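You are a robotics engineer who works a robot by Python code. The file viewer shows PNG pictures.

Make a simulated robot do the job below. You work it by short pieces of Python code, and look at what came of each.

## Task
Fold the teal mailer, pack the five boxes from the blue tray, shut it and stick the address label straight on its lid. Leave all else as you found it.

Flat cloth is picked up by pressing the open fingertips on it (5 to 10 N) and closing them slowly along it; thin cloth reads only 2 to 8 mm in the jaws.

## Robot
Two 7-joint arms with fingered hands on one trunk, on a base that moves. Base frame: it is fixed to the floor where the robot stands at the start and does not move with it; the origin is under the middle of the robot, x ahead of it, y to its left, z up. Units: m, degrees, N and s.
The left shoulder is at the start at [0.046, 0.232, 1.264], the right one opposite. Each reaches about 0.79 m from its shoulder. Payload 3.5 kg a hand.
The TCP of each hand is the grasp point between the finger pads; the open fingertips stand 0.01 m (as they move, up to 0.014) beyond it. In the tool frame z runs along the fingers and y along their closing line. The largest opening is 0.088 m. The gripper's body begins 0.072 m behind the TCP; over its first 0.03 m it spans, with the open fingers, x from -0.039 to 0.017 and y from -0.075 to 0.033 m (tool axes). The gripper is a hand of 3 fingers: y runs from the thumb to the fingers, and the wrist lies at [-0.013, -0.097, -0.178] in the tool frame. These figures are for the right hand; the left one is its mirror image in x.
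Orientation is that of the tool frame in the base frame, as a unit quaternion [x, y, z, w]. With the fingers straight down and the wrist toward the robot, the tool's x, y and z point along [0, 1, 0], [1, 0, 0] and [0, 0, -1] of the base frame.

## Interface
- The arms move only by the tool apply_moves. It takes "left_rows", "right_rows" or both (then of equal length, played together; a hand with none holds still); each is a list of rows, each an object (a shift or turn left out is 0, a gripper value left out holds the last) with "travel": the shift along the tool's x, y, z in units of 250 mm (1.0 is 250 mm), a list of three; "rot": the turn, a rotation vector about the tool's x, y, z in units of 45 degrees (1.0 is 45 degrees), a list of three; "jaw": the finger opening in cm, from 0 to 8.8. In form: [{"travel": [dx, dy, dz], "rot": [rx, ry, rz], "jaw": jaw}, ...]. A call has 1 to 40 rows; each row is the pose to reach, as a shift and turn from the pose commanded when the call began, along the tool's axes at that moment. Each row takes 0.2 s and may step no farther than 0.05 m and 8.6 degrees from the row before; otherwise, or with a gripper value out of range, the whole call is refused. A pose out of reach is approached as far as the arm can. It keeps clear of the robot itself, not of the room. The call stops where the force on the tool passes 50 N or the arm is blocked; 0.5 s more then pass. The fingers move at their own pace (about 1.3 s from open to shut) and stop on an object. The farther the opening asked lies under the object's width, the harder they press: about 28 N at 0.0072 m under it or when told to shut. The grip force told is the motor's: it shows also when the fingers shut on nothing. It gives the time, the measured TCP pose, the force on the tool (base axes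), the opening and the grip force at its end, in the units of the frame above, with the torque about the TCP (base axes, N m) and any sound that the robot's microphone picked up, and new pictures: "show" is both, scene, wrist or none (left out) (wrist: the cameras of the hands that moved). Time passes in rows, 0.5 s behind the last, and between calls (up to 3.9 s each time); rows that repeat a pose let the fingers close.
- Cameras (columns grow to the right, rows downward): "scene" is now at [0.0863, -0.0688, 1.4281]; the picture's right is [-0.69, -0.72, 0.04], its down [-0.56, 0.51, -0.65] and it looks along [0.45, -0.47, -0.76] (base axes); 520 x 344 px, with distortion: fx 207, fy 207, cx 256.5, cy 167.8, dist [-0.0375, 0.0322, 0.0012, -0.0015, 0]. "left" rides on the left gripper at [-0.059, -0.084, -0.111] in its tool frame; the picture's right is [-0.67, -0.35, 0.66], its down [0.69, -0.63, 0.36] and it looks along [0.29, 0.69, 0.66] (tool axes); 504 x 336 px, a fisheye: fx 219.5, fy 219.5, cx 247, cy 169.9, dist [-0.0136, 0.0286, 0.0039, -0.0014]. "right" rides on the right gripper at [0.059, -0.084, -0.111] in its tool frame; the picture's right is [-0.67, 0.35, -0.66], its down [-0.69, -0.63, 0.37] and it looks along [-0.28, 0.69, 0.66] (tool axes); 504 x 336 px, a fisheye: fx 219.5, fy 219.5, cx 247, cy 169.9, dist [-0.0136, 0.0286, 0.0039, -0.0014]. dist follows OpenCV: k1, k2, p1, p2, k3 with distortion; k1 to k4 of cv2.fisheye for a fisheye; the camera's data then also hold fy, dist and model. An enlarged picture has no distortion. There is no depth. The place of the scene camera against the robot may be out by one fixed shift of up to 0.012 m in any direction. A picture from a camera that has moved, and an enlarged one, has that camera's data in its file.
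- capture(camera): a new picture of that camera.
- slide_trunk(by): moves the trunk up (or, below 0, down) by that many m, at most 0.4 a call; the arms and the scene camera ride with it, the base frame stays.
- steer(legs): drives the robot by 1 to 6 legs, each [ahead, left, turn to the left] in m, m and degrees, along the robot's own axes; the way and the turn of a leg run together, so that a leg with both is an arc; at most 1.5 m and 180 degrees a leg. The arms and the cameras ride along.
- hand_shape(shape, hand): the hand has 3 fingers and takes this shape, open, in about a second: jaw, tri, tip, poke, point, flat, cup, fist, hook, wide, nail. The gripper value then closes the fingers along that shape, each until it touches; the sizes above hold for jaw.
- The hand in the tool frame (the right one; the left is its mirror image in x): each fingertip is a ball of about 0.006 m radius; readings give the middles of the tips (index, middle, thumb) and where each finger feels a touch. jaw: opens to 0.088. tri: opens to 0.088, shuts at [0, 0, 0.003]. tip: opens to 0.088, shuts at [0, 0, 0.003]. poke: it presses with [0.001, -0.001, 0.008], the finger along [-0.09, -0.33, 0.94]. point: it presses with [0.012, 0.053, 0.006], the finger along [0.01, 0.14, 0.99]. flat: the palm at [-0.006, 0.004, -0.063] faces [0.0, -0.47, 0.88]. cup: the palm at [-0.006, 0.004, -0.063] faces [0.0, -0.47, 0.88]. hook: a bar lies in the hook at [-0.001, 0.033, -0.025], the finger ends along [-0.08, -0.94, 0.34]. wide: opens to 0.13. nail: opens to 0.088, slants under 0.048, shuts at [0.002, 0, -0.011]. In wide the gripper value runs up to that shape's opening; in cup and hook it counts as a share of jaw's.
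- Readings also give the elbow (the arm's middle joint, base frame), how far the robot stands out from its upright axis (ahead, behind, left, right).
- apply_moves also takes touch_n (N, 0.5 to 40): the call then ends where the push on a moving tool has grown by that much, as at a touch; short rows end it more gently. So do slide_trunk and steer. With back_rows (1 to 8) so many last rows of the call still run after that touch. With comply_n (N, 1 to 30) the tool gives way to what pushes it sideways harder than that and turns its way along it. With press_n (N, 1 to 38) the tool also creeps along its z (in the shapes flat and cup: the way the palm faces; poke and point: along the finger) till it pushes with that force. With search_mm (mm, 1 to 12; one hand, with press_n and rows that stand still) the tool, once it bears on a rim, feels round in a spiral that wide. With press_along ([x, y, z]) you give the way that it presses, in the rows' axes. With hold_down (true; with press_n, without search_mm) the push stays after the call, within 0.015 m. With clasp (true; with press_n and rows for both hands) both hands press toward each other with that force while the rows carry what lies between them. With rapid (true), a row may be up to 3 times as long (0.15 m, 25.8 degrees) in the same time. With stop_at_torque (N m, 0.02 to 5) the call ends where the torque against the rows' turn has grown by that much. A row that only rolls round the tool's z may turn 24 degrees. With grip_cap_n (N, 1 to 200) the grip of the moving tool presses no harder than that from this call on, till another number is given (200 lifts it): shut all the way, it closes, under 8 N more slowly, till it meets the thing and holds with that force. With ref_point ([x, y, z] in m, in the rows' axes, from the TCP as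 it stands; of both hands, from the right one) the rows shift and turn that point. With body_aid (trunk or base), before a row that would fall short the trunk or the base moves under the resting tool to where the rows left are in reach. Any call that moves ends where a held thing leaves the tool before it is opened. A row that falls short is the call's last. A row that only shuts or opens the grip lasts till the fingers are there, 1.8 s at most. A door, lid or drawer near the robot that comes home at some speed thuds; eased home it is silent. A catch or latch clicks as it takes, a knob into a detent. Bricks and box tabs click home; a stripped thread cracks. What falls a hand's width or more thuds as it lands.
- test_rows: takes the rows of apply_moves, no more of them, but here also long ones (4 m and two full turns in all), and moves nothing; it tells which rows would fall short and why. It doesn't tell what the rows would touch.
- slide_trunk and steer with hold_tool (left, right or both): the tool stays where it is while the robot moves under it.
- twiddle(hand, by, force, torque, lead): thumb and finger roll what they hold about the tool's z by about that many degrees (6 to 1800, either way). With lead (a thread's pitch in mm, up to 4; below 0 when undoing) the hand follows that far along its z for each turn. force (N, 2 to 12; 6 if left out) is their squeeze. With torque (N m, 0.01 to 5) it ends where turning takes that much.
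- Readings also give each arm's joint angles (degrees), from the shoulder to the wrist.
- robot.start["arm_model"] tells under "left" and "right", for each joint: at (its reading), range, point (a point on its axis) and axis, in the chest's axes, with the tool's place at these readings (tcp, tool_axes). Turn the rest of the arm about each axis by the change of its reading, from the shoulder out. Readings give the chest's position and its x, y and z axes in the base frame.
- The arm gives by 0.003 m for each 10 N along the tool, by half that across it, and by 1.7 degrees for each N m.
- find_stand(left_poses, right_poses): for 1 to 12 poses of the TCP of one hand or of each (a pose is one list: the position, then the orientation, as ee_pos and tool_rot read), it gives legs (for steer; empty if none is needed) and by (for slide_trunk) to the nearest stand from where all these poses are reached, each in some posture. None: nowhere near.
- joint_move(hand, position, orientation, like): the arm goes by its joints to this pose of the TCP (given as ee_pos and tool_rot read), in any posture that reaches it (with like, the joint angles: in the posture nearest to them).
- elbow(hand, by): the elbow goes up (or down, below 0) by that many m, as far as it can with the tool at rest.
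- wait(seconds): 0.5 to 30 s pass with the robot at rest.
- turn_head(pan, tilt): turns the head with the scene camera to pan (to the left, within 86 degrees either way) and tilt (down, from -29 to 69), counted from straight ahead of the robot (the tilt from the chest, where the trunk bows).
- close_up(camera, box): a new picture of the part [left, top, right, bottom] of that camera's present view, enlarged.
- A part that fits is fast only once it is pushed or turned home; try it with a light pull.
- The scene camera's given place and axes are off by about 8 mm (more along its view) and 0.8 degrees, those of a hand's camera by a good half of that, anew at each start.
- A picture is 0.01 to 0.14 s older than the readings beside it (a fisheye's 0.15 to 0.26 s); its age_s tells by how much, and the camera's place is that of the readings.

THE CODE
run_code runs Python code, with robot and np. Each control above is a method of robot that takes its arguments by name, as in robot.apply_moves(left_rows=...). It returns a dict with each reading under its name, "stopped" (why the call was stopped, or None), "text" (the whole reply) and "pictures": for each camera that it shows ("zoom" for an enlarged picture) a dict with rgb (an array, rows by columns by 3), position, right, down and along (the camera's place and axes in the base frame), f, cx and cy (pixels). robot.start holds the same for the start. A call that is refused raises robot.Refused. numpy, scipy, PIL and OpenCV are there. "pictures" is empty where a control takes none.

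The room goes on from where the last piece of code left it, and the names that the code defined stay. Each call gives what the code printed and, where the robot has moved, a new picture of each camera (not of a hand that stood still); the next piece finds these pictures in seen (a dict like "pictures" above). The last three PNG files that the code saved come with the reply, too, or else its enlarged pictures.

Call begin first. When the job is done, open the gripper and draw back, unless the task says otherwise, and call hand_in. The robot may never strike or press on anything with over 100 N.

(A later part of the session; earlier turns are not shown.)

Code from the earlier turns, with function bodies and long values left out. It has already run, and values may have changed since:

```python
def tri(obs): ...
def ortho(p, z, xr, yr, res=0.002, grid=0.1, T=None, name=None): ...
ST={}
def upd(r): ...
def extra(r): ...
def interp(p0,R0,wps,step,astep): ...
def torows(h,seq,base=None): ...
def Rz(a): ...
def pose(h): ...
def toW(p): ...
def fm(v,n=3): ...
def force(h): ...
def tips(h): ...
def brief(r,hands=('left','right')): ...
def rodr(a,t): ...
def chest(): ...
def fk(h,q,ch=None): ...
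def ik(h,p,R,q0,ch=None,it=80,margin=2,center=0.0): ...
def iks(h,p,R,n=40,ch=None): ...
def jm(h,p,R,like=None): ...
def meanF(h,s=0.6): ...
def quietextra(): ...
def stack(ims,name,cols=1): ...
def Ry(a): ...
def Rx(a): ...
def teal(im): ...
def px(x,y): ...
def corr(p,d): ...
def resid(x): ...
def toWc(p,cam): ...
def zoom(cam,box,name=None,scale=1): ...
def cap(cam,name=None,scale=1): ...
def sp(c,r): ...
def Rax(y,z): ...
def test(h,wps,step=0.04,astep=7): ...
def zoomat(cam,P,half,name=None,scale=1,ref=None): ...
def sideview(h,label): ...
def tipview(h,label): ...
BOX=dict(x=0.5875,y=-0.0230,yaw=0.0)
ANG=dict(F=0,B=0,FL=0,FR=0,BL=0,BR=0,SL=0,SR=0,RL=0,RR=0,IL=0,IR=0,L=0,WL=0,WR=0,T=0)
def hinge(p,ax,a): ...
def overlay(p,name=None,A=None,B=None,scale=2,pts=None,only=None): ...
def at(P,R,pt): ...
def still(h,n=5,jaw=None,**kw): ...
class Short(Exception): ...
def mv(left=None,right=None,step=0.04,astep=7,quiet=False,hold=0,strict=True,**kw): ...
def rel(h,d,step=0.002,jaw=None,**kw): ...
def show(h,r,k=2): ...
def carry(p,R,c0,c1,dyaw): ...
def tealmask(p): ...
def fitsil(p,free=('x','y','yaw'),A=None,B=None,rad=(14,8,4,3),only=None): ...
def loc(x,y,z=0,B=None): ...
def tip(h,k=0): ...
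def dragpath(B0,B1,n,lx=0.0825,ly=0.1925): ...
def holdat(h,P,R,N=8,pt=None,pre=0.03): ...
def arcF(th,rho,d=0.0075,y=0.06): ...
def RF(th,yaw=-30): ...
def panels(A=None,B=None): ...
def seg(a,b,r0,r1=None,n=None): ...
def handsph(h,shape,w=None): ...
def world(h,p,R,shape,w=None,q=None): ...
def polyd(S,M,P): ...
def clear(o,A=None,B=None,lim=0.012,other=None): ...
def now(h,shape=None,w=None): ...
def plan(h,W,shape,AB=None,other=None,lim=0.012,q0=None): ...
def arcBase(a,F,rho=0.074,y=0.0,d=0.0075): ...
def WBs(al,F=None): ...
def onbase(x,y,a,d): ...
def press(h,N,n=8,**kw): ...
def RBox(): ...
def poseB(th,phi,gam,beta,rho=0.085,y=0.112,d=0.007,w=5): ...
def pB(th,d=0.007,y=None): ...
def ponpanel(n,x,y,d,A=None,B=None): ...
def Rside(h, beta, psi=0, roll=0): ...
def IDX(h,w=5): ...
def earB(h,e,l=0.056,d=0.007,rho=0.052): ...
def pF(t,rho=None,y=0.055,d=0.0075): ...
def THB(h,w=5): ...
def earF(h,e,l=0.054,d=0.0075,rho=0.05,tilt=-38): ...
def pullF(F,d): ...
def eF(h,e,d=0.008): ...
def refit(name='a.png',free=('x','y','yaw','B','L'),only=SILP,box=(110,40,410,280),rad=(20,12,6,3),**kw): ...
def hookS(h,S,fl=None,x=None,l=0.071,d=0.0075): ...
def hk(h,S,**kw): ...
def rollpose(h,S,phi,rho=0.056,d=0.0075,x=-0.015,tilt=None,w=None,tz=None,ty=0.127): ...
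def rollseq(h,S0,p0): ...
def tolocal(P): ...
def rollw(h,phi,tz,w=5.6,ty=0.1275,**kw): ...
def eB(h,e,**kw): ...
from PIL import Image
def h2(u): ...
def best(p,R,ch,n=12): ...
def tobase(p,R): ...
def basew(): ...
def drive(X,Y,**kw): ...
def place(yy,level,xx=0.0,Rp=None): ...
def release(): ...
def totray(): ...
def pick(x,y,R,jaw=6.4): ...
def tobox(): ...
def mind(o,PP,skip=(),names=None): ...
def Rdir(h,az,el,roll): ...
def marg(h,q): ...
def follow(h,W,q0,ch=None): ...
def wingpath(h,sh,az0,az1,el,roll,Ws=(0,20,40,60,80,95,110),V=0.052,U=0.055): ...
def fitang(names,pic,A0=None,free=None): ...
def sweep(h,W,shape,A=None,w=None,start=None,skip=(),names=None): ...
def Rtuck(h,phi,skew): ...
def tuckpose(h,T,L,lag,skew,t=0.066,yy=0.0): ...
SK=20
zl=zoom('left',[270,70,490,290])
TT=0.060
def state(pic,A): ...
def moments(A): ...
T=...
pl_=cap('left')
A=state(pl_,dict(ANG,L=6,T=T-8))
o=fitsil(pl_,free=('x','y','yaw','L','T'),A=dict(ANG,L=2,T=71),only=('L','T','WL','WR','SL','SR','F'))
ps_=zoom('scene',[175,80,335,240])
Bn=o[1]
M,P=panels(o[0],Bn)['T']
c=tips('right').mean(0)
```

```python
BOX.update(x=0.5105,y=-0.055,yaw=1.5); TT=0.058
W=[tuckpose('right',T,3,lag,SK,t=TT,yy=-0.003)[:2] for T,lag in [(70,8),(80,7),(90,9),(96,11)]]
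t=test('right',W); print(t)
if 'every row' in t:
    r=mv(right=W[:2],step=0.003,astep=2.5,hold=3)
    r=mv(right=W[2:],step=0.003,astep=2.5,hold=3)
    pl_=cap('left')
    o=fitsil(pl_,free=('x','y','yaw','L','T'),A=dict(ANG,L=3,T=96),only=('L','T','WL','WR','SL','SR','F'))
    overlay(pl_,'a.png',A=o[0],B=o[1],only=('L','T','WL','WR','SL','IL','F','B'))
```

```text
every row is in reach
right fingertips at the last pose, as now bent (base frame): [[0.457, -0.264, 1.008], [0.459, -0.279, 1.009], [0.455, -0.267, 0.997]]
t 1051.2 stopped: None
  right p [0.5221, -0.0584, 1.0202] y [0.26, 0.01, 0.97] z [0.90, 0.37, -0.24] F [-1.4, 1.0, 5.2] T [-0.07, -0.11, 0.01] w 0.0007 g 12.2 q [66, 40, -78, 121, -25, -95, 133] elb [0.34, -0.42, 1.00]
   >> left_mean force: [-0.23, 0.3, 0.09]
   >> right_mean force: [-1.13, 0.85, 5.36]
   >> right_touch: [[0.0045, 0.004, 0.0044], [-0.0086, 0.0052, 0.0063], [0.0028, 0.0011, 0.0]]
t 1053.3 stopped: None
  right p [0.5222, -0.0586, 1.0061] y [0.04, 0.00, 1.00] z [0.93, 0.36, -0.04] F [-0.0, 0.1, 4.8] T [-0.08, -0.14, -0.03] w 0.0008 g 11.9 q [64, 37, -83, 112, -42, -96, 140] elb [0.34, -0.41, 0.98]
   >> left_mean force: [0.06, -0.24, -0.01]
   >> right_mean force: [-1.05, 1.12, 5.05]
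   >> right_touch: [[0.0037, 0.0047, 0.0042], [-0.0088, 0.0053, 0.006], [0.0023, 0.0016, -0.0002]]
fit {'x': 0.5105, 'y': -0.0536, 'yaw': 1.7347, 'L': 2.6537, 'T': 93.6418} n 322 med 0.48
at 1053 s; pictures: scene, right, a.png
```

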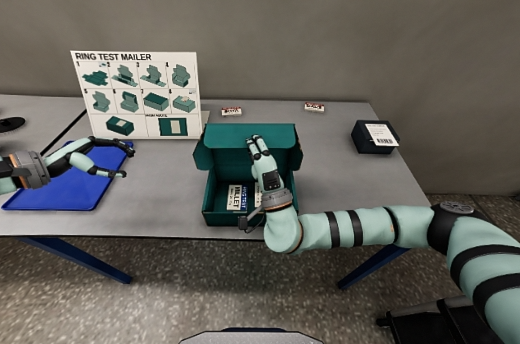

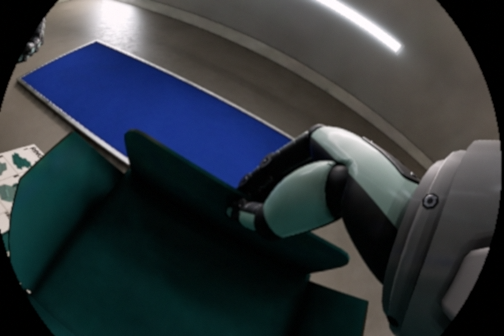

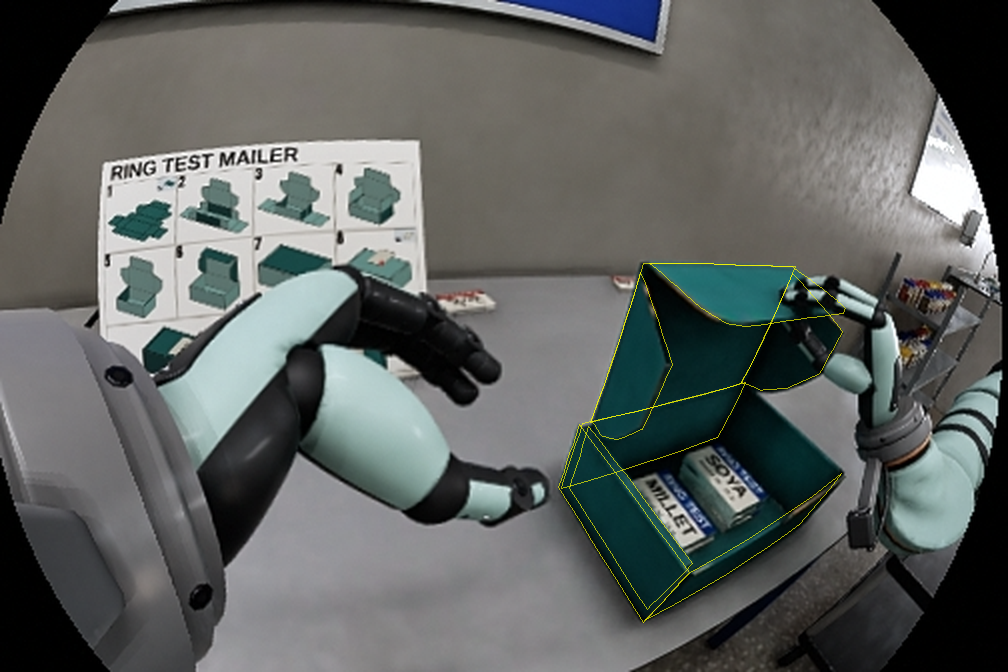

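```python
BOX.update(o[1])
r=mv(right=[tuckpose('right',102,3,15,SK,t=TT,yy=-0.004)[:2]],step=0.003,astep=2.5,hold=3)
pl_=cap('left'); o=fitsil(pl_,free=('L','T'),A=dict(ANG,L=3,T=99),only=('L','T','WL','WR'))
for T in (88,76,68):
    r=mv(right=[tuckpose('right',T,3,2 if T<85 else 6,SK,t=TT,yy=-0.004)[:2]],step=0.004,astep=3,hold=3)
r=still('right',6,jaw=3.0)
p,R=pose('right')
r=mv(right=[(p-0.05*R.apply([0,0,1]),R)],step=0.01,hold=2)
pl_=cap('left'); o=fitsil(pl_,free=('x','y','yaw','L','T'),A=dict(ANG,L=3,T=68),only=('L','T','WL','WR','SL','SR','F'))
overlay(pl_,'a.png',A=o[0],B=o[1],only=('L','T','WL','WR','SL','IL','F','B'))
```

```text
t 1054.6 stopped: None
  right p [0.5221, -0.0575, 1.0006] y [0.01, 0.00, 1.00] z [0.93, 0.37, -0.01] F [-1.7, 0.6, 5.6] T [-0.09, -0.17, -0.06] w 0.0007 g 12.2 q [65, 37, -85, 110, -44, -98, 143] elb [0.34, -0.41, 0.99]
   >> left_mean force: [-0.29, -0.28, 0.07]
   >> right_mean force: [-1.12, 0.43, 5.72]
   >> right_touch: [[0.0054, 0.004, 0.0045], [-0.0107, 0.0063, 0.0062], [0.0028, 0.0009, -0.0002]]
fit {'L': 1.9319, 'T': 98.0435} n 169 med 0.5
t 1056.1 stopped: None
  right p [0.5213, -0.0583, 1.0127] y [0.10, 0.00, 1.00] z [0.92, 0.37, -0.09] F [-0.2, 0.6, 2.2] T [-0.02, -0.08, 0.02] w 0.0001 g 12.1 q [65, 38, -82, 115, -38, -96, 139] elb [0.34, -0.42, 1.00]
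   >> left_mean force: [0.01, -0.33, -0.41]
   >> right_mean force: [-0.24, 0.81, 2.77]
   >> right_touch: [[0.006, 0.0048, 0.0037], [-0.0096, 0.0043, 0.0066], [0.0021, 0.0014, 0.0011]]
t 1057.6 stopped: None
  right p [0.5244, -0.0598, 1.0269] y [0.24, 0.01, 0.97] z [0.90, 0.37, -0.22] F [-0.5, 0.6, 1.4] T [-0.03, -0.10, 0.04] w 0.0001 g 11.7 q [66, 40, -78, 121, -26, -94, 132] elb [0.34, -0.43, 1.00]
   >> left_mean force: [0.11, 0.27, 0.21]
   >> right_mean force: [0.48, 0.63, 1.57]
   >> right_touch: [[0.0061, 0.0042, 0.0038], [-0.0098, 0.0039, 0.0064], [0.0034, 0.0012, 0.0013]]
t 1058.9 stopped: None
  right p [0.5254, -0.0576, 1.0352] y [0.37, 0.01, 0.93] z [0.86, 0.37, -0.34] F [0.0, -1.0, 1.9] T [-0.03, -0.09, 0.00] w 0.0001 g 11.9 q [67, 40, -73, 125, -14, -94, 128] elb [0.34, -0.42, 1.01]
   >> left_mean force: [0.22, 0.15, -0.27]
   >> right_mean force: [-0.69, -1.12, 1.35]
   >> right_touch: [[0.0061, 0.0039, 0.0036], [-0.0103, 0.0037, 0.0052], [0.0029, 0.0015, 0.001]]
t 1061.3 stopped: None
  right p [0.5257, -0.0574, 1.0349] y [0.37, 0.01, 0.93] z [0.86, 0.37, -0.35] F [-0.5, 0.2, 0.1] T [-0.00, -0.01, 0.01] w 0.0293 g 0.0 q [67, 40, -73, 125, -13, -94, 128] elb [0.35, -0.43, 1.01]
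   >> left_mean force: [0.12, 0.11, 0.03]
   >> right_mean force: [-0.02, -0.04, 0.24]
t 1062.9 stopped: None
  right p [0.4824, -0.0763, 1.0496] y [0.37, 0.01, 0.93] z [0.86, 0.37, -0.35] F [0.1, -0.0, -0.2] T [0.03, 0.03, 0.01] w 0.029 g 0.1 q [64, 42, -71, 136, -11, -100, 124] elb [0.34, -0.44, 1.00]
   >> left_mean force: [0.13, 0.01, -0.46]
   >> right_mean force: [-0.44, 0.36, 0.6]
fit {'x': 0.5131, 'y': -0.0536, 'yaw': 1.5606, 'L': 2.4619, 'T': 68.2277} n 339 med 0.53
at 1063 s; pictures: scene, right, a.png
```

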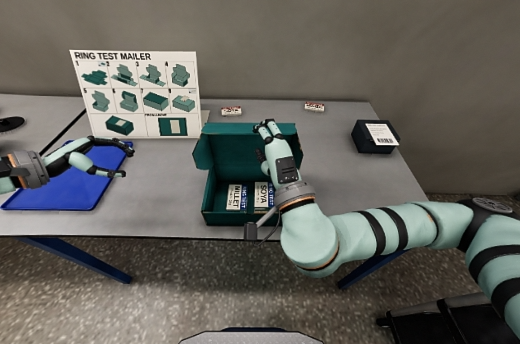

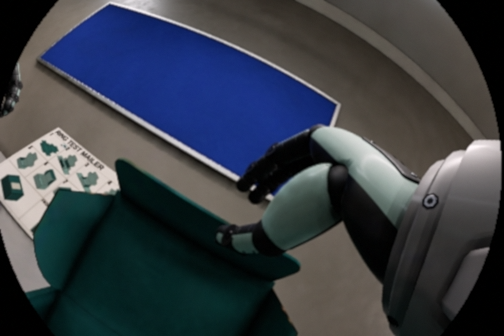

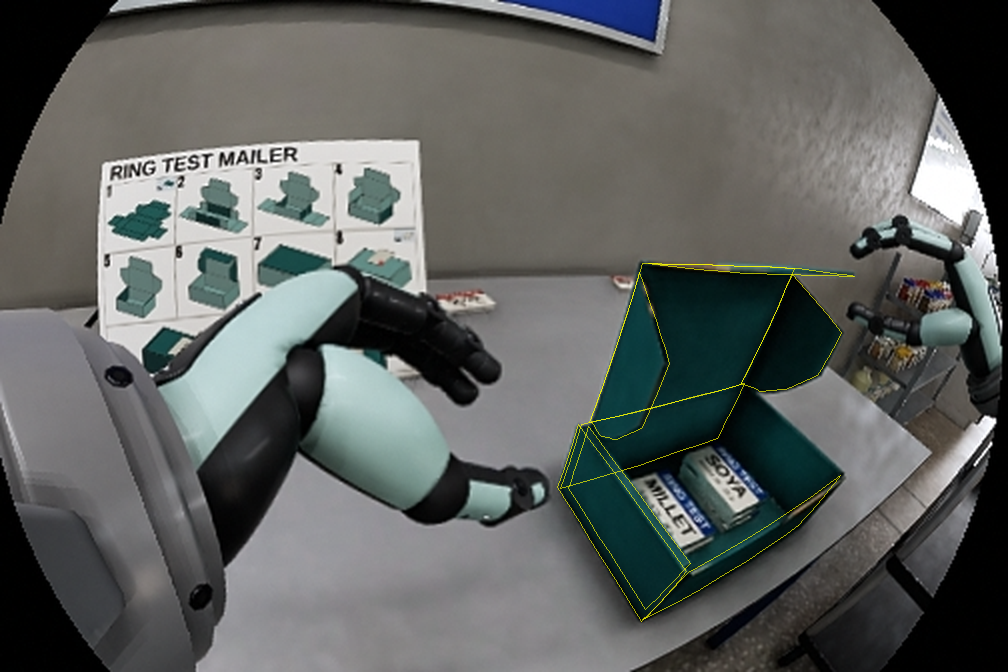

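```python
ANG.update(o[0]); BOX.update(o[1])
def Rlid(phi): return RBox()*Ry(-phi)*RBox().inv()
print((Rlid(30)).apply([0,0,1]))
def straddle(h,L,W_,phi,U=0.112,az=-120,el=-15,roll=0,w=5.0,back=0.0,out=0.0):
    s=1 if h=='left' else -1
    R=Rlid(phi)*Rdir(h,az,el,roll)
    hs=handsph(h,'jaw',w); ti,tm,tt=[R.apply(hs[k][-1,:3]) for k in ('index','middle','thumb')]
    A=dict(ANG,L=L)
    O=ponpanel('L',0.1615,0,0,A); eu=(ponpanel('L',0.2615,0,0,A)-O)/0.1; en=-(ponpanel('L',0.1615,0,0.1,A)-O)/0.1; ey=s*RBox().apply([0,1,0])
    nf=max(ti@en,tm@en)
    n=-0.007-back-nf            # tcp n
    v=n+tt@en
    yt=0.1075+(v+back)/np.tan(np.radians(W_))+0.0075/np.sin(np.radians(W_))+out
    p=O+eu*(U-tt@eu)+en*n+ey*(yt-tt@ey)
    return p,R,dict(v=v,yf=((p+ti-O)@ey,(p+tm-O)@ey),uf=((p+ti-O)@eu,(p+tm-O)@eu),nf=((p+ti-O)@en,(p+tm-O)@en))
for az,el,roll in [(-120,-15,0),(-120,-15,10),(-120,-30,15),(-125,0,0)]:
  for h in ('left','right'):
    nm='WL' if h=='left' else 'WR'
    seqs=[(2,96,-5),(15,96,5),(30,96,15),(42,93,25),(52,92,32)]
    W=[straddle(h,L,W_,phi,az=az,el=el,roll=roll) for L,W_,phi in seqs]
    if h=='left': print(az,el,roll,[{k:np.round(v,3).tolist() for k,v in w[2].items()} for w in (W[0],W[-1])])
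    cl=[mind(world(h,w[0],w[1],'jaw',5),panels(dict(ANG,L=L,WL=W_,WR=W_)),skip=[('index','L',8),('middle','L',8),('thumb',nm,5)]) for w,(L,W_,phi) in zip(W,seqs)]
    print('  ',h,[(round(c[0]*1000),c[1]) for c in cl])
    s=iks(h,*W[0][:2],n=20); seen_=[]
    for m,q,e in s:
        if q[4]<0 or any(np.abs(q-q2).max()<30 for q2 in seen_): continue
        seen_.append(q); qs,em=follow(h,[w[:2] for w in W],q)
        print('      ',round(min(marg(h,v) for v in qs)),round(em,3),qs[0].round().astype(int),qs[-1].round().astype(int),e.round(2))
        if len(seen_)>1: break
```

```text
[-0.4998 -0.0136  0.866 ]
-120 -15 0 [{'v': 0.046, 'yf': [0.079, 0.081], 'uf': [0.111, 0.097], 'nf': [-0.007, -0.007]}, {'v': 0.042, 'yf': [0.083, 0.085], 'uf': [0.099, 0.086], 'nf': [-0.01, -0.007]}]
   left [(17, 'index/L'), (17, 'thumb/WL'), (17, 'thumb/WL'), (17, 'thumb/WL'), (17, 'middle/WL')]
       29 0.0 [  48   18   11   75  122 -108   57] [  31    6   19   96  118 -109   21] [0.3  0.23 0.91]
       38 0.0 [  94   60 -109   77   11   60  129] [ 73  70 -90  97  17  44  82] [0.34 0.34 1.15]
   right [(17, 'index/L'), (17, 'thumb/WR'), (17, 'thumb/WR'), (17, 'thumb/WR'), (17, 'middle/WR')]
       26 0.0 [  51   15   11   72  120 -109   56] [  34    3   18   93  116 -111   21] [ 0.31 -0.35  0.92]
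       37 0.0 [  96   55 -110   73   12   62  128] [ 76  66 -92  95  17  44  83] [ 0.36 -0.45  1.15]
-120 -15 10 [{'v': 0.044, 'yf': [0.082, 0.085], 'uf': [0.101, 0.087], 'nf': [-0.009, -0.007]}, {'v': 0.037, 'yf': [0.085, 0.088], 'uf': [0.089, 0.076], 'nf': [-0.012, -0.007]}]
   left [(16, 'middle/WL'), (16, 'middle/WL'), (16, 'middle/WL'), (14, 'middle/WL'), (13, 'middle/WL')]
       31 0.0 [  49   21    7   76  120 -108   67] [  31    8   17   99  111 -105   30] [0.3  0.25 0.92]
       29 0.0 [  96   61 -110   77    5   57  143] [ 72  71 -86 100  15  34  98] [0.34 0.34 1.16]
   right [(16, 'middle/WR'), (16, 'middle/WR'), (16, 'middle/WR'), (14, 'middle/WR'), (13, 'middle/WR')]
       29 0.0 [  52   18    6   73  119 -108   65] [  33    6   15   96  110 -105   29] [ 0.31 -0.36  0.93]
       2 0.032 [109  -5 135  74  72 151  82] [113  -8 145  97  63 162  18] [ 0.38 -0.19  1.13]
-120 -30 15 [{'v': 0.046, 'yf': [0.085, 0.092], 'uf': [0.097, 0.085], 'nf': [-0.008, -0.007]}, {'v': 0.039, 'yf': [0.089, 0.096], 'uf': [0.085, 0.073], 'nf': [-0.011, -0.007]}]
   left [(10, 'middle/WL'), (10, 'middle/WL'), (9, 'middle/WL'), (7, 'middle/WL'), (7, 'middle/WL')]
       33 0.0 [  52   32   -7   82  116 -102   70] [ 26  19   5 111  95 -87  34] [0.31 0.29 0.95]
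       33 0.0 [ 60  53 -37  83 131 -72  55] [ 32  54 -25 111 100 -42  28] [0.31 0.36 1.03]
   right [(10, 'middle/WR'), (10, 'middle/WR'), (9, 'middle/WR'), (7, 'middle/WR'), (7, 'middle/WR')]
       35 0.0 [  54   25   -3   79  113 -108   70] [ 29  12   6 109  93 -93  34] [ 0.32 -0.39  0.95]
       18 0.0 [ 114   54 -129   80   11   49  145] [ 75  72 -86 110  23   8 100] [ 0.36 -0.43  1.23]
-125 0 0 [{'v': 0.042, 'yf': [0.076, 0.075], 'uf': [0.111, 0.097], 'nf': [-0.009, -0.007]}, {'v': 0.038, 'yf': [0.079, 0.078], 'uf': [0.1, 0.087], 'nf': [-0.012, -0.007]}]
   left [(17, 'thumb/WL'), (17, 'thumb/WL'), (17, 'thumb/WL'), (17, 'thumb/WL'), (17, 'thumb/WL')]
       27 0.0 [  51   12   18   64  131 -116   59] [  38    4   24   81  132 -125   30] [0.31 0.21 0.91]
   right [(17, 'thumb/WR'), (17, 'thumb/WR'), (17, 'thumb/WR'), (17, 'thumb/WR'), (17, 'thumb/WR')]
       18 0.0 [  57    3   32   60  123 -128   63] [  45   -5   35   78  130 -140   37] [ 0.32 -0.29  0.93]
       22 0.0 [ 52  22  -3  60 142 -99  46] [  38   16    4   78  137 -103   15] [ 0.32 -0.37  0.93]
at 1063 s; pictures: none, as the robot has not moved
```

```python
def SP(h,L,W_,U=0.114,off=-12,**k): return straddle(h,L,W_,L+off,U=U,**k)[:2]
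L0=ANG['L']
app={}
for h in ('left','right'):
    a1=SP(h,L0,90,back=0.010,out=0.10); a2=SP(h,L0,90,back=0.010,out=0.026)
    app[h]=[a1+(5.0,),a2+(5.0,)]
p,R=pose('right')
Wr=[(np.array([0.47,-0.20,1.05]),R,5.0),(np.array([0.50,-0.29,1.02]),Rdir('right',-70,-25,-20),5.0)]+app['right']
Wl=[(np.array([0.51,0.20,1.0]),Rdir('left',-100,-25,0),5.0)]+app['left']
tr=test('right',Wr); tl=test('left',Wl); sr=sweep('right',Wr,'jaw'); sl=sweep('left',Wl,'jaw')
print(tr,sr,tl,sl)
if 'every row' in tr and 'every row' in tl and min(s[0] for s in sr+sl)>5:
    mv(right=Wr,step=0.025); mv(left=Wl,step=0.025,hold=2)
    for h in ('left','right'):
        print(test(h,[SP(h,L,96) for L in (L0,15,28,40,52)]))
    pl_=cap('left'); overlay(pl_,'a.png',only=('L','T','WL','WR','SL','IL','F','B'))
    zz=zoom('scene',[175,80,335,240]); overlay(zz,'b.png',only=('L','T','WL','WR','SL','SR','F'))
```

```text
right hand would fall short: row 4, 5, 6, 7, 8, 9, 10, 11 (row 4: joint 4 at its end (1 is at the shoulder); short by 0.028 m and 0.0 degrees; another posture of the arm reaches the last pose; with body_aid the robot looks for a place from which the rows are in reach)
right fingertips at the last pose, as now bent (base frame): [[0.477, -0.398, 0.978], [0.475, -0.4, 0.964], [0.434, -0.404, 0.979]] [(31, 'middle/T'), (67, 'index/T'), (72, 'index/WR'), (11, 'middle/WR')] every row is in reach
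left fingertips at the last pose, as now bent (base frame): [[0.57, -0.192, 0.975], [0.571, -0.189, 0.962], [0.54, -0.15, 0.978]] [(114, 'index/WL'), (71, 'index/WL'), (11, 'middle/L')]
at 1063 s; pictures: scene
```

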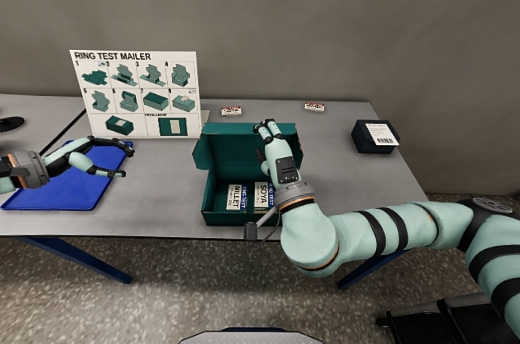

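```python
p,R=pose('right')
Wr=[(p+np.array([-0.005,0,0.02]),R,3.0),(np.array([0.49,-0.06,1.10]),Rtuck('right',50,20),3.0),(np.array([0.55,-0.10,1.10]),Rtuck('right',20,25),3.0),(np.array([0.57,-0.24,1.08]),Rtuck('right',0,35),5.0),(np.array([0.56,-0.28,1.02]),Rdir('right',-105,-30,5),5.0)]+app['right']
tr=test('right',Wr); sr=sweep('right',Wr,'jaw')
print(tr,sr)
if 'every row' in tr and min(s[0] for s in sr)>5:
    mv(right=Wr,step=0.025); mv(left=Wl,step=0.025,hold=2)
    for h in ('left','right'):
        print(test(h,[SP(h,L,96) for L in (L0,15,28,40,52)]))
    pl_=cap('left'); overlay(pl_,'a.png',only=('L','T','WL','WR','SL','IL','F','B'))
    zz=zoom('scene',[175,80,335,240]); overlay(zz,'b.png',only=('L','T','WL','WR','SL','SR','F'))
```

```text
every row is in reach
right fingertips at the last pose, as now bent (base frame): [[0.477, -0.398, 0.978], [0.475, -0.4, 0.964], [0.434, -0.404, 0.979]] [(31, 'thumb/T'), (36, 'thumb/T'), (38, 'thumb/T'), (37, 'thumb/T'), (90, 'thumb/T'), (72, 'index/L'), (11, 'middle/WR')]
t 1068.4 stopped: None
  right p [0.5830, -0.1800, 0.9782] y [0.84, 0.52, -0.15] z [-0.54, 0.82, -0.18] F [-0.7, 0.5, 0.0] T [0.03, -0.01, 0.03] w 0.0498 g 0.1 q [53, 32, -10, 67, 137, -94, 49] elb [0.31, -0.42, 0.96]
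t 1071.2 stopped: None
  left p [0.5784, 0.0770, 0.9729] y [0.87, -0.47, -0.14] z [-0.49, -0.85, -0.17] F [-0.2, 0.2, -0.2] T [-0.05, 0.01, 0.00] w 0.0482 g 0.2 q [50, 39, -14, 69, 142, -89, 45] elb [0.29, 0.32, 0.96]
   >> left_mean force: [-0.05, 0.09, 0.24]
   >> right_mean force: [0.17, 0.1, -0.22]
every row is in reach
left fingertips at the last pose, as now bent (base frame): [[0.472, -0.187, 0.941], [0.483, -0.189, 0.932], [0.451, -0.144, 0.903]]
every row is in reach
right fingertips at the last pose, as now bent (base frame): [[0.413, -0.331, 0.938], [0.422, -0.337, 0.929], [0.366, -0.346, 0.9]]
at 1071 s; pictures: scene, right, left, a.png, b.png
```

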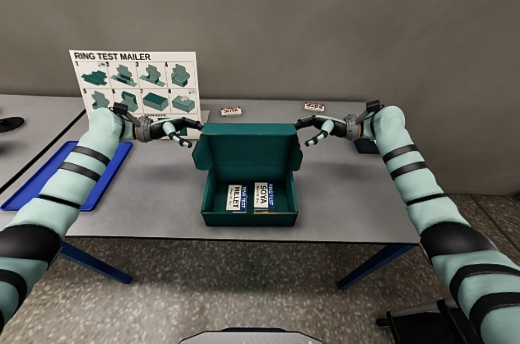

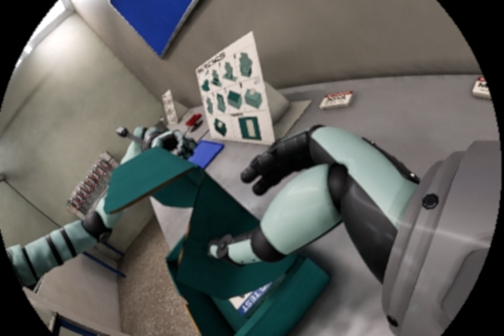

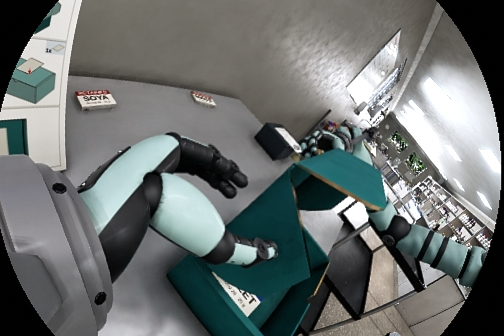

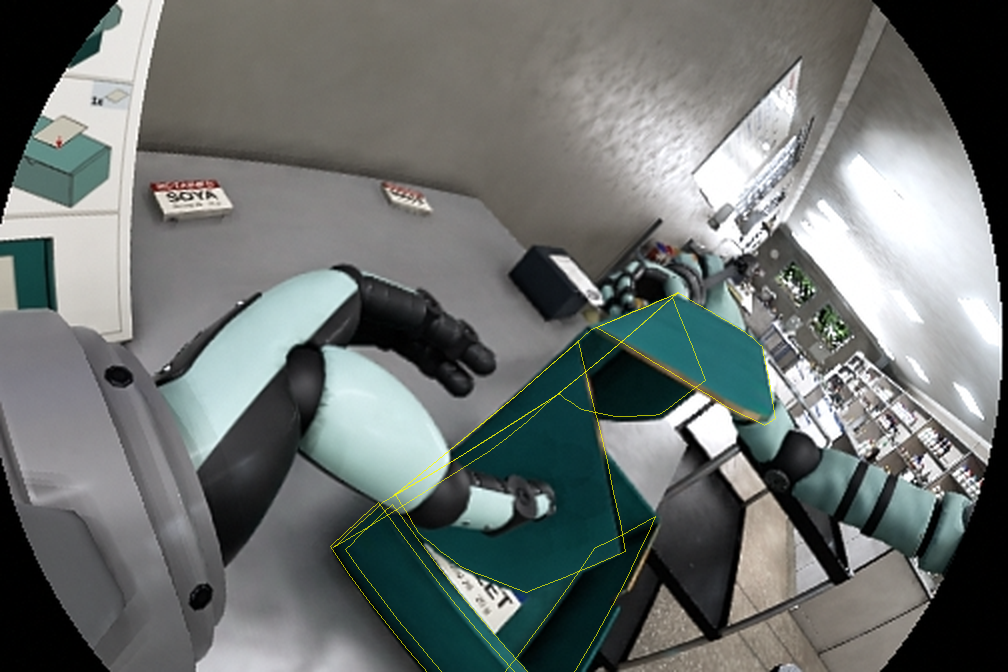

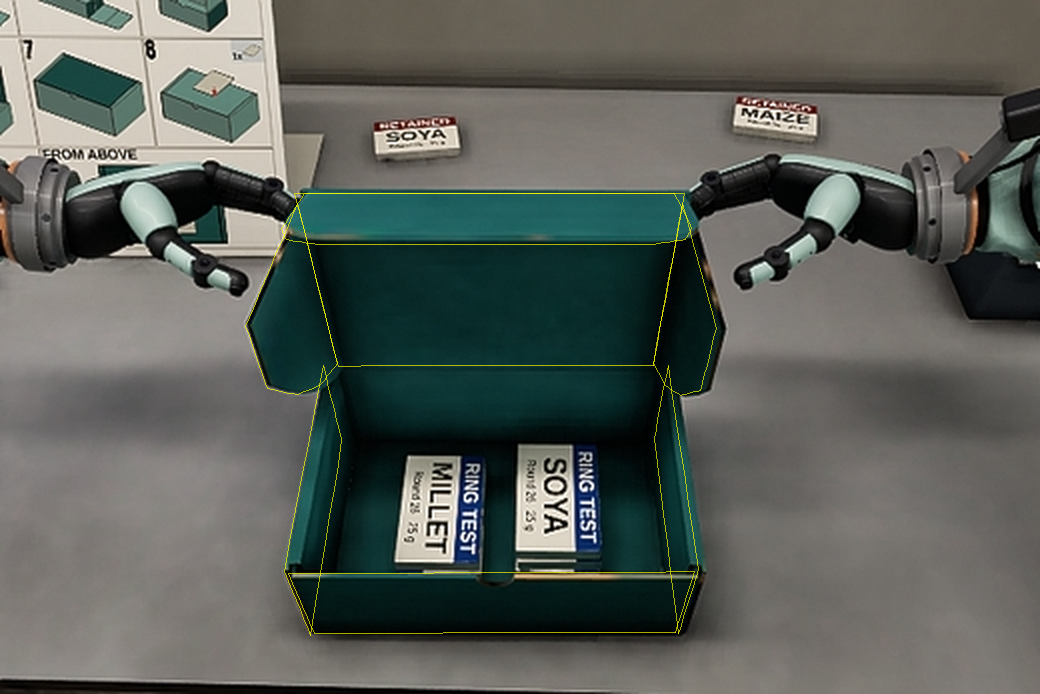

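```python
BOX['y']=-0.0553
r=mv(left=[SP('left',L0,97,back=0.006),SP('left',L0,97,back=0.001)],right=[SP('right',L0,97,back=0.006),SP('right',L0,97,back=0.001)],step=0.004,hold=4)
for h in ('left','right'): print(h,[tolocal(t).round(4).tolist() for t in tips(h)])
zz=zoom('scene',[175,80,335,240]); overlay(zz,'b.png',A=dict(ANG,WL=97,WR=97),only=('L','T','WL','WR','SL','SR','F'))
```

```text
t 1075.1 stopped: None
  left p [0.5681, 0.0423, 0.9763] y [0.87, -0.48, -0.14] z [-0.49, -0.85, -0.18] F [-1.0, 1.5, -0.5] T [-0.02, -0.01, -0.02] w 0.0495 g 0.0 q [49, 37, -15, 76, 137, -83, 47] elb [0.29, 0.31, 0.95]
  right p [0.5746, -0.1494, 0.9735] y [0.84, 0.52, -0.14] z [-0.54, 0.82, -0.17] F [0.8, -1.0, 0.0] T [0.02, 0.01, 0.04] w 0.0514 g 0.0 q [52, 30, -11, 71, 133, -89, 49] elb [0.31, -0.41, 0.94]
   >> left_mean force: [0.43, 1.17, -0.71]
   >> left_touch: [-, -, [-0.0023, -0.029, 0.0076]]
   >> right_mean force: [-0.27, -1.43, 0.1]
   >> right_touch: [-, -, [0.0018, -0.0275, 0.0074]]
left [[0.0819, 0.0776, 0.1967], [0.082, 0.08, 0.183], [0.0302, 0.1097, 0.2008]]
right [[0.0833, -0.0758, 0.1941], [0.0834, -0.0781, 0.1799], [0.0304, -0.109, 0.1975]]
at 1075 s; pictures: scene, right, left, b.png
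```

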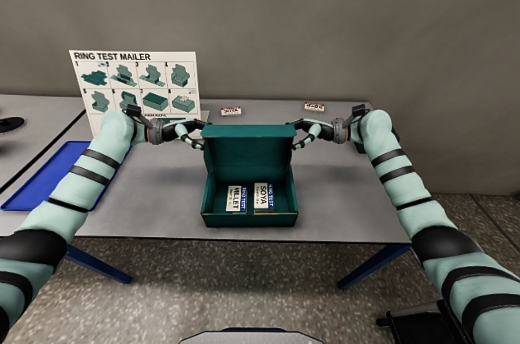

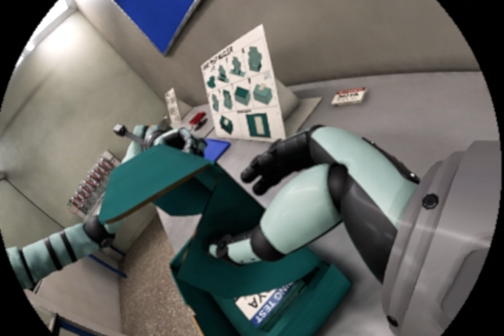

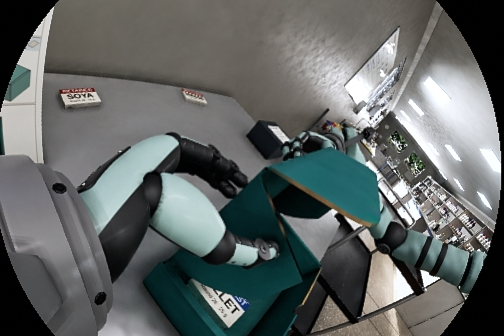

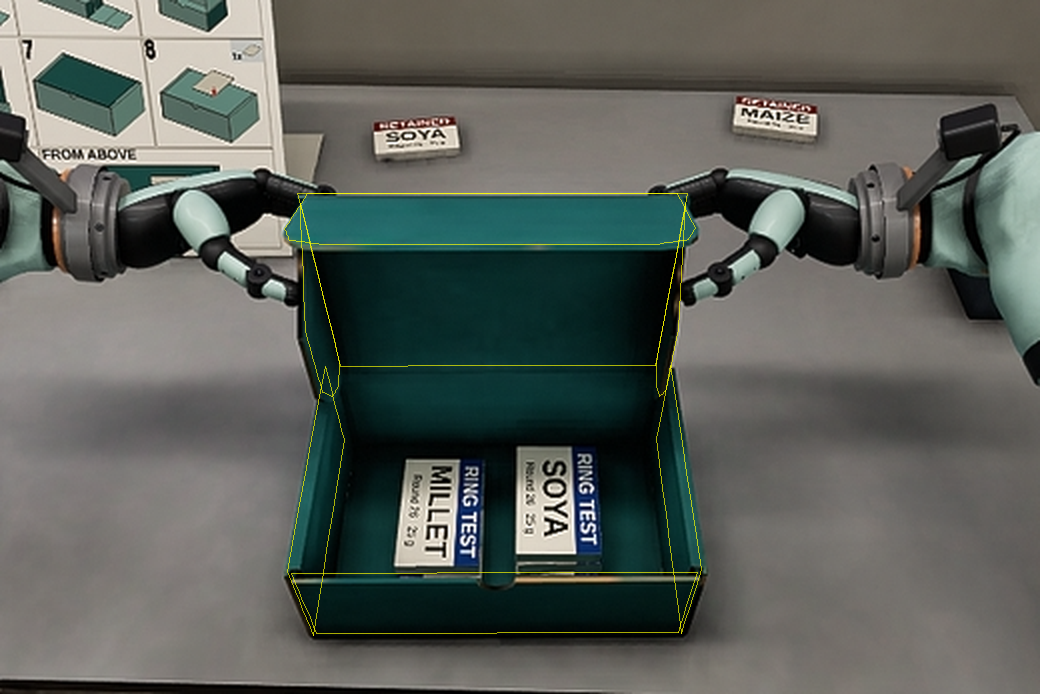

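```python
def both(seq,**kw):
    return mv(left=[SP('left',L,W_,U=U) for L,W_,U in seq],right=[SP('right',L,W_,U=U) for L,W_,U in seq],**kw)
r=both([(4,98,0.112),(9,98,0.111),(15,98,0.110)],step=0.003,astep=1.5,hold=3)
zz=zoom('scene',[175,80,335,240])
o=fitsil(zz,free=('x','y','yaw','L'),A=dict(ANG,L=15,WL=96,WR=96),only=('SL','SR','F','T'))
overlay(zz,'b.png',A=o[0],B=o[1],only=('L','T','WL','WR','SL','SR','F'))
```

```text
t 1078.2 stopped: None
  left p [0.5447, 0.0412, 0.9623] y [0.88, -0.48, 0.04] z [-0.45, -0.85, -0.29] F [0.6, 2.1, 1.1] T [0.01, -0.03, 0.01] w 0.0445 g 2.4 q [43, 36, -12, 84, 132, -80, 37] elb [0.27, 0.31, 0.93]
  right p [0.5495, -0.1487, 0.9640] y [0.85, 0.53, 0.05] z [-0.49, 0.82, -0.29] F [-0.6, -0.9, -0.3] T [0.02, -0.02, 0.02] w 0.0512 g 0.0 q [45, 28, -8, 81, 128, -86, 39] elb [0.29, -0.42, 0.92]
   >> left_mean force: [1.12, 0.7, 0.37]
   >> left_touch: [[-0.0052, 0.0238, 0.0055], [0.0092, 0.0227, 0.0051], [-0.0005, -0.0242, 0.0066]]
   >> right_mean force: [-0.31, -0.66, 0.47]
   >> right_touch: [-, -, [0.0019, -0.0279, 0.0072]]
fit {'x': 0.5069, 'y': -0.0562, 'yaw': 0.6876, 'L': 10.5568} n 181 med 1.02
at 1078 s; pictures: scene, right, left, b.png
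```

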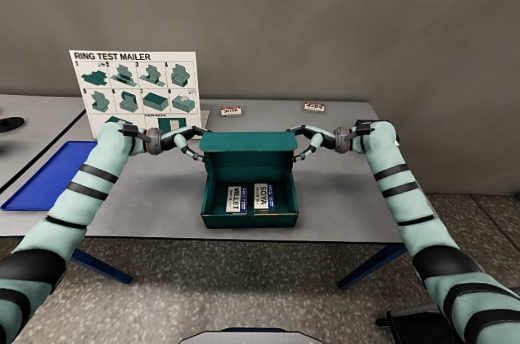

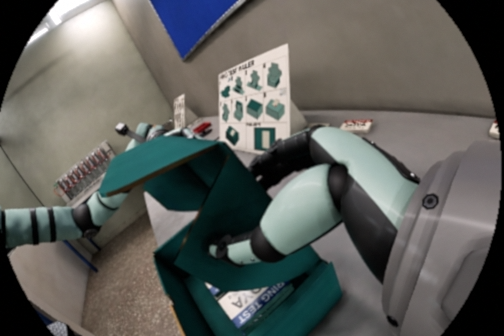

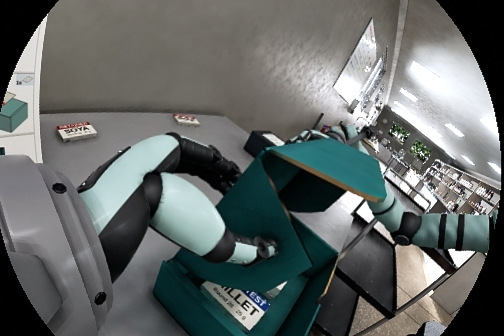

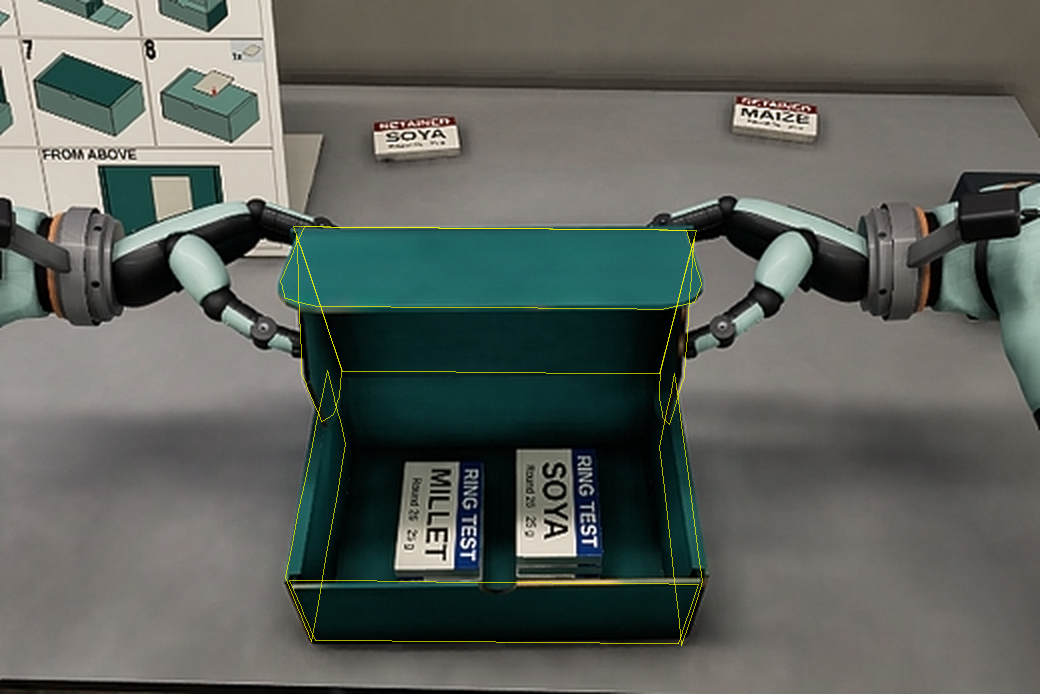

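```python
BOX.update(x=0.5085,y=-0.0558,yaw=1.0); 
def SP(h,L,W_,U=0.110,off=-12,back=0.0,out=0.0,az=-120,el=-15,phi=None):
    s=1 if h=='left' else -1
    R=Rlid(L+off if phi is None else phi)*Rdir(h,az,el,0)
    ti,tm,tt=R.apply(np.array(ST[h+'_fingertips']))
    A=dict(ANG,L=L)
    O=ponpanel('L',0.1615,0,0,A); eu=(ponpanel('L',0.2615,0,0,A)-O)/0.1; en=-(ponpanel('L',0.1615,0,0.1,A)-O)/0.1; ey=s*RBox().apply([0,1,0])
    n=-0.0075-back-max(ti@en,tm@en); v=n+tt@en
    yt=0.1075+(v+back)/np.tan(np.radians(W_))+0.007/np.sin(np.radians(W_))+out
    return O+eu*(U-tt@eu)+en*n+ey*(yt-tt@ey),R
for h in ('left','right'):
    print(h,ST[h+'_fingertips'],[tolocal(t).round(4).tolist() for t in tips(h)], (SP(h,12,98,off=-9)[0]-pose(h)[0]).round(4))
r=both([(14,98,0.108),(17,98,0.105),(20,98,0.103)],step=0.003,astep=1.5,hold=3)
zz=zoom('scene',[175,80,335,240])
o=fitsil(zz,free=('x','y','yaw','L'),A=dict(ANG,L=19,WL=96,WR=96),only=('SL','SR','F','T'))
overlay(zz,'b.png',A=o[0],B=o[1],only=('L','T','WL','WR','SL','SR','F'))
```

```text
left [[-0.0052, 0.0274, 0.0032], [0.0087, 0.0274, 0.0031], [0.0002, -0.0288, 0.003]] [[0.0593, 0.079, 0.1875], [0.0618, 0.0823, 0.1742], [0.0115, 0.1081, 0.18]] [0.0045 0.0006 0.0059]
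right [[0.0057, 0.0307, 0.0039], [-0.0086, 0.0317, 0.0044], [0.0001, -0.0315, 0.003]] [[0.0628, -0.0734, 0.1898], [0.0661, -0.0756, 0.176], [0.0109, -0.1072, 0.1817]] [ 0.0005 -0.0014  0.0031]
t 1080.2 stopped: None
  left p [0.5388, 0.0422, 0.9557] y [0.86, -0.49, 0.12] z [-0.43, -0.84, -0.32] F [0.3, 0.9, 1.1] T [0.00, 0.01, 0.00] w 0.0448 g 0.3 q [41, 34, -10, 85, 132, -80, 31] elb [0.26, 0.31, 0.92]
  right p [0.5390, -0.1513, 0.9526] y [0.85, 0.51, 0.11] z [-0.45, 0.83, -0.32] F [1.1, -0.7, 1.4] T [-0.03, -0.03, 0.00] w 0.0512 g 0.0 q [41, 26, -6, 85, 125, -85, 36] elb [0.27, -0.41, 0.90]
   >> left_mean force: [0.69, 1.08, 0.59]
   >> left_touch: [-, -, [-0.0024, -0.0278, 0.007]]
   >> right_mean force: [0.2, -1.31, 1.88]
   >> right_touch: [[0.0047, 0.0275, 0.0056], [-0.0085, 0.0272, 0.0063], [0.0005, -0.0279, 0.0074]]
fit {'x': 0.5047, 'y': -0.0567, 'yaw': 0.1717, 'L': 15.1895} n 184 med 1.1
at 1080 s; pictures: scene, right, left, b.png
```

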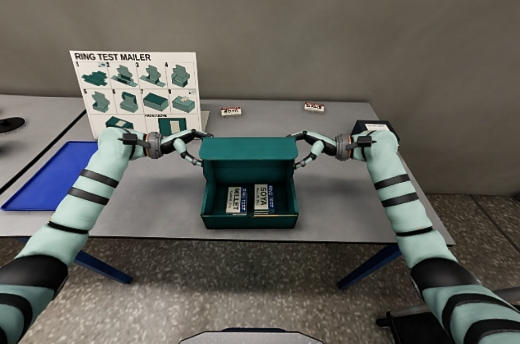

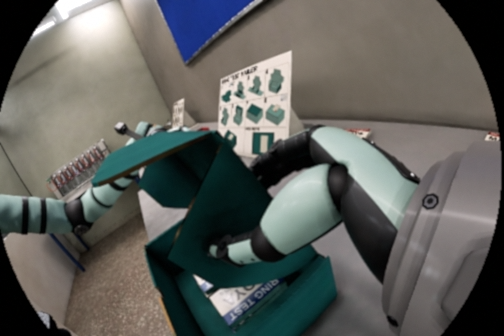

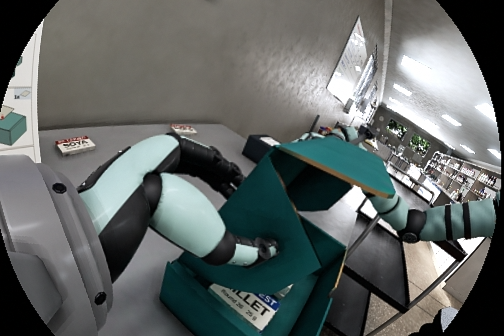

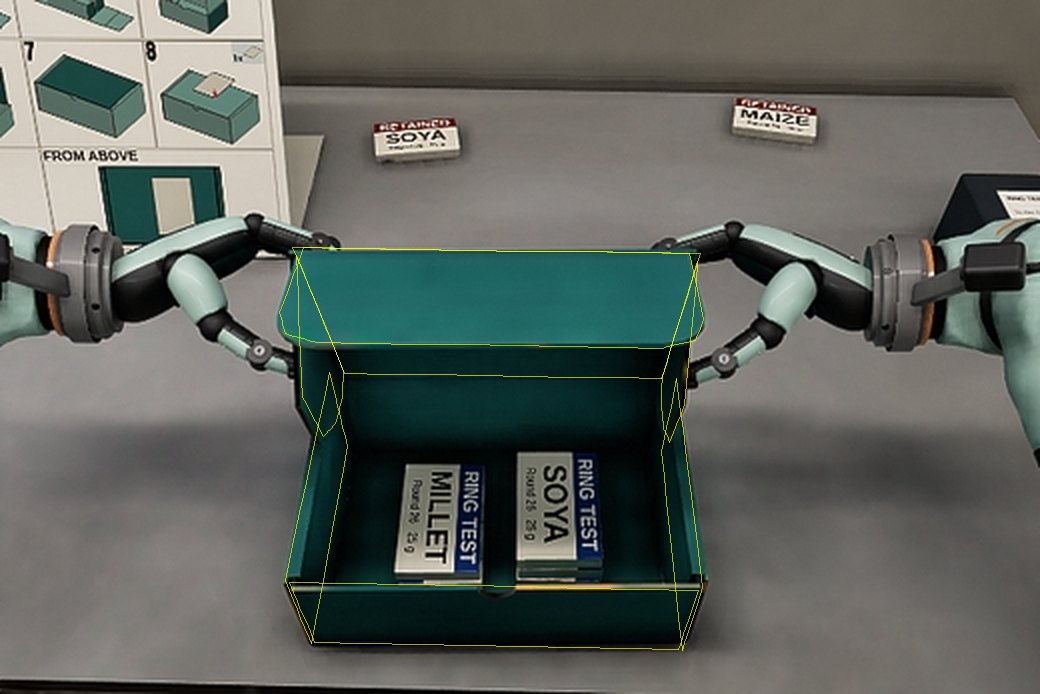

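```python
BOX.update(x=0.506,y=-0.0565,yaw=0.3)
def both(seq,dl=0,**kw):
    return mv(left=[SP('left',L,W_+dl,U=U) for L,W_,U in seq],right=[SP('right',L,W_,U=U) for L,W_,U in seq],**kw)
r=both([(19,98,0.103),(23,98,0.101),(27,98,0.099),(31,98,0.098)],dl=2,step=0.003,astep=1.5,hold=3)
zz=zoom('scene',[175,80,335,240])
o=fitsil(zz,free=('x','y','yaw','L'),A=dict(ANG,L=28,WL=96,WR=96),only=('SL','SR','F','T'))
overlay(zz,'b.png',A=o[0],B=o[1],only=('L','T','WL','WR','SL','SR','F'))
zl=zoomat('left',loc(0.05,0.11,0.09),70); zr=zoomat('right',loc(0.05,-0.11,0.09),70)
Image.fromarray(np.hstack([zl['rgb'],zr['rgb']])).save('a.png')
```

```text
t 1083.5 stopped: None
  left p [0.5252, 0.0384, 0.9384] y [0.82, -0.49, 0.28] z [-0.37, -0.84, -0.40] F [-0.3, 1.7, 0.0] T [0.01, -0.03, -0.01] w 0.0495 g 0.0 q [36, 31, -7, 89, 128, -79, 20] elb [0.24, 0.30, 0.90]
  right p [0.5243, -0.1508, 0.9372] y [0.82, 0.50, 0.29] z [-0.37, 0.84, -0.40] F [2.0, -0.1, 2.6] T [0.02, -0.05, -0.02] w 0.044 g 0.8 q [36, 23, -3, 90, 122, -84, 24] elb [0.24, -0.41, 0.88]
   >> left_mean force: [0.6, 1.11, 0.52]
   >> left_touch: [-, -, [-0.0011, -0.0277, 0.007]]
   >> right_mean force: [1.3, -1.1, 2.49]
   >> right_touch: [[0.0045, 0.025, 0.006], [-0.0088, 0.0242, 0.0064], [0.0011, -0.0239, 0.0067]]
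fit {'x': 0.5016, 'y': -0.0576, 'yaw': -0.8956, 'L': 24.8703} n 182 med 1.08
at 1083 s; pictures: scene, right, left, b.png, a.png
```

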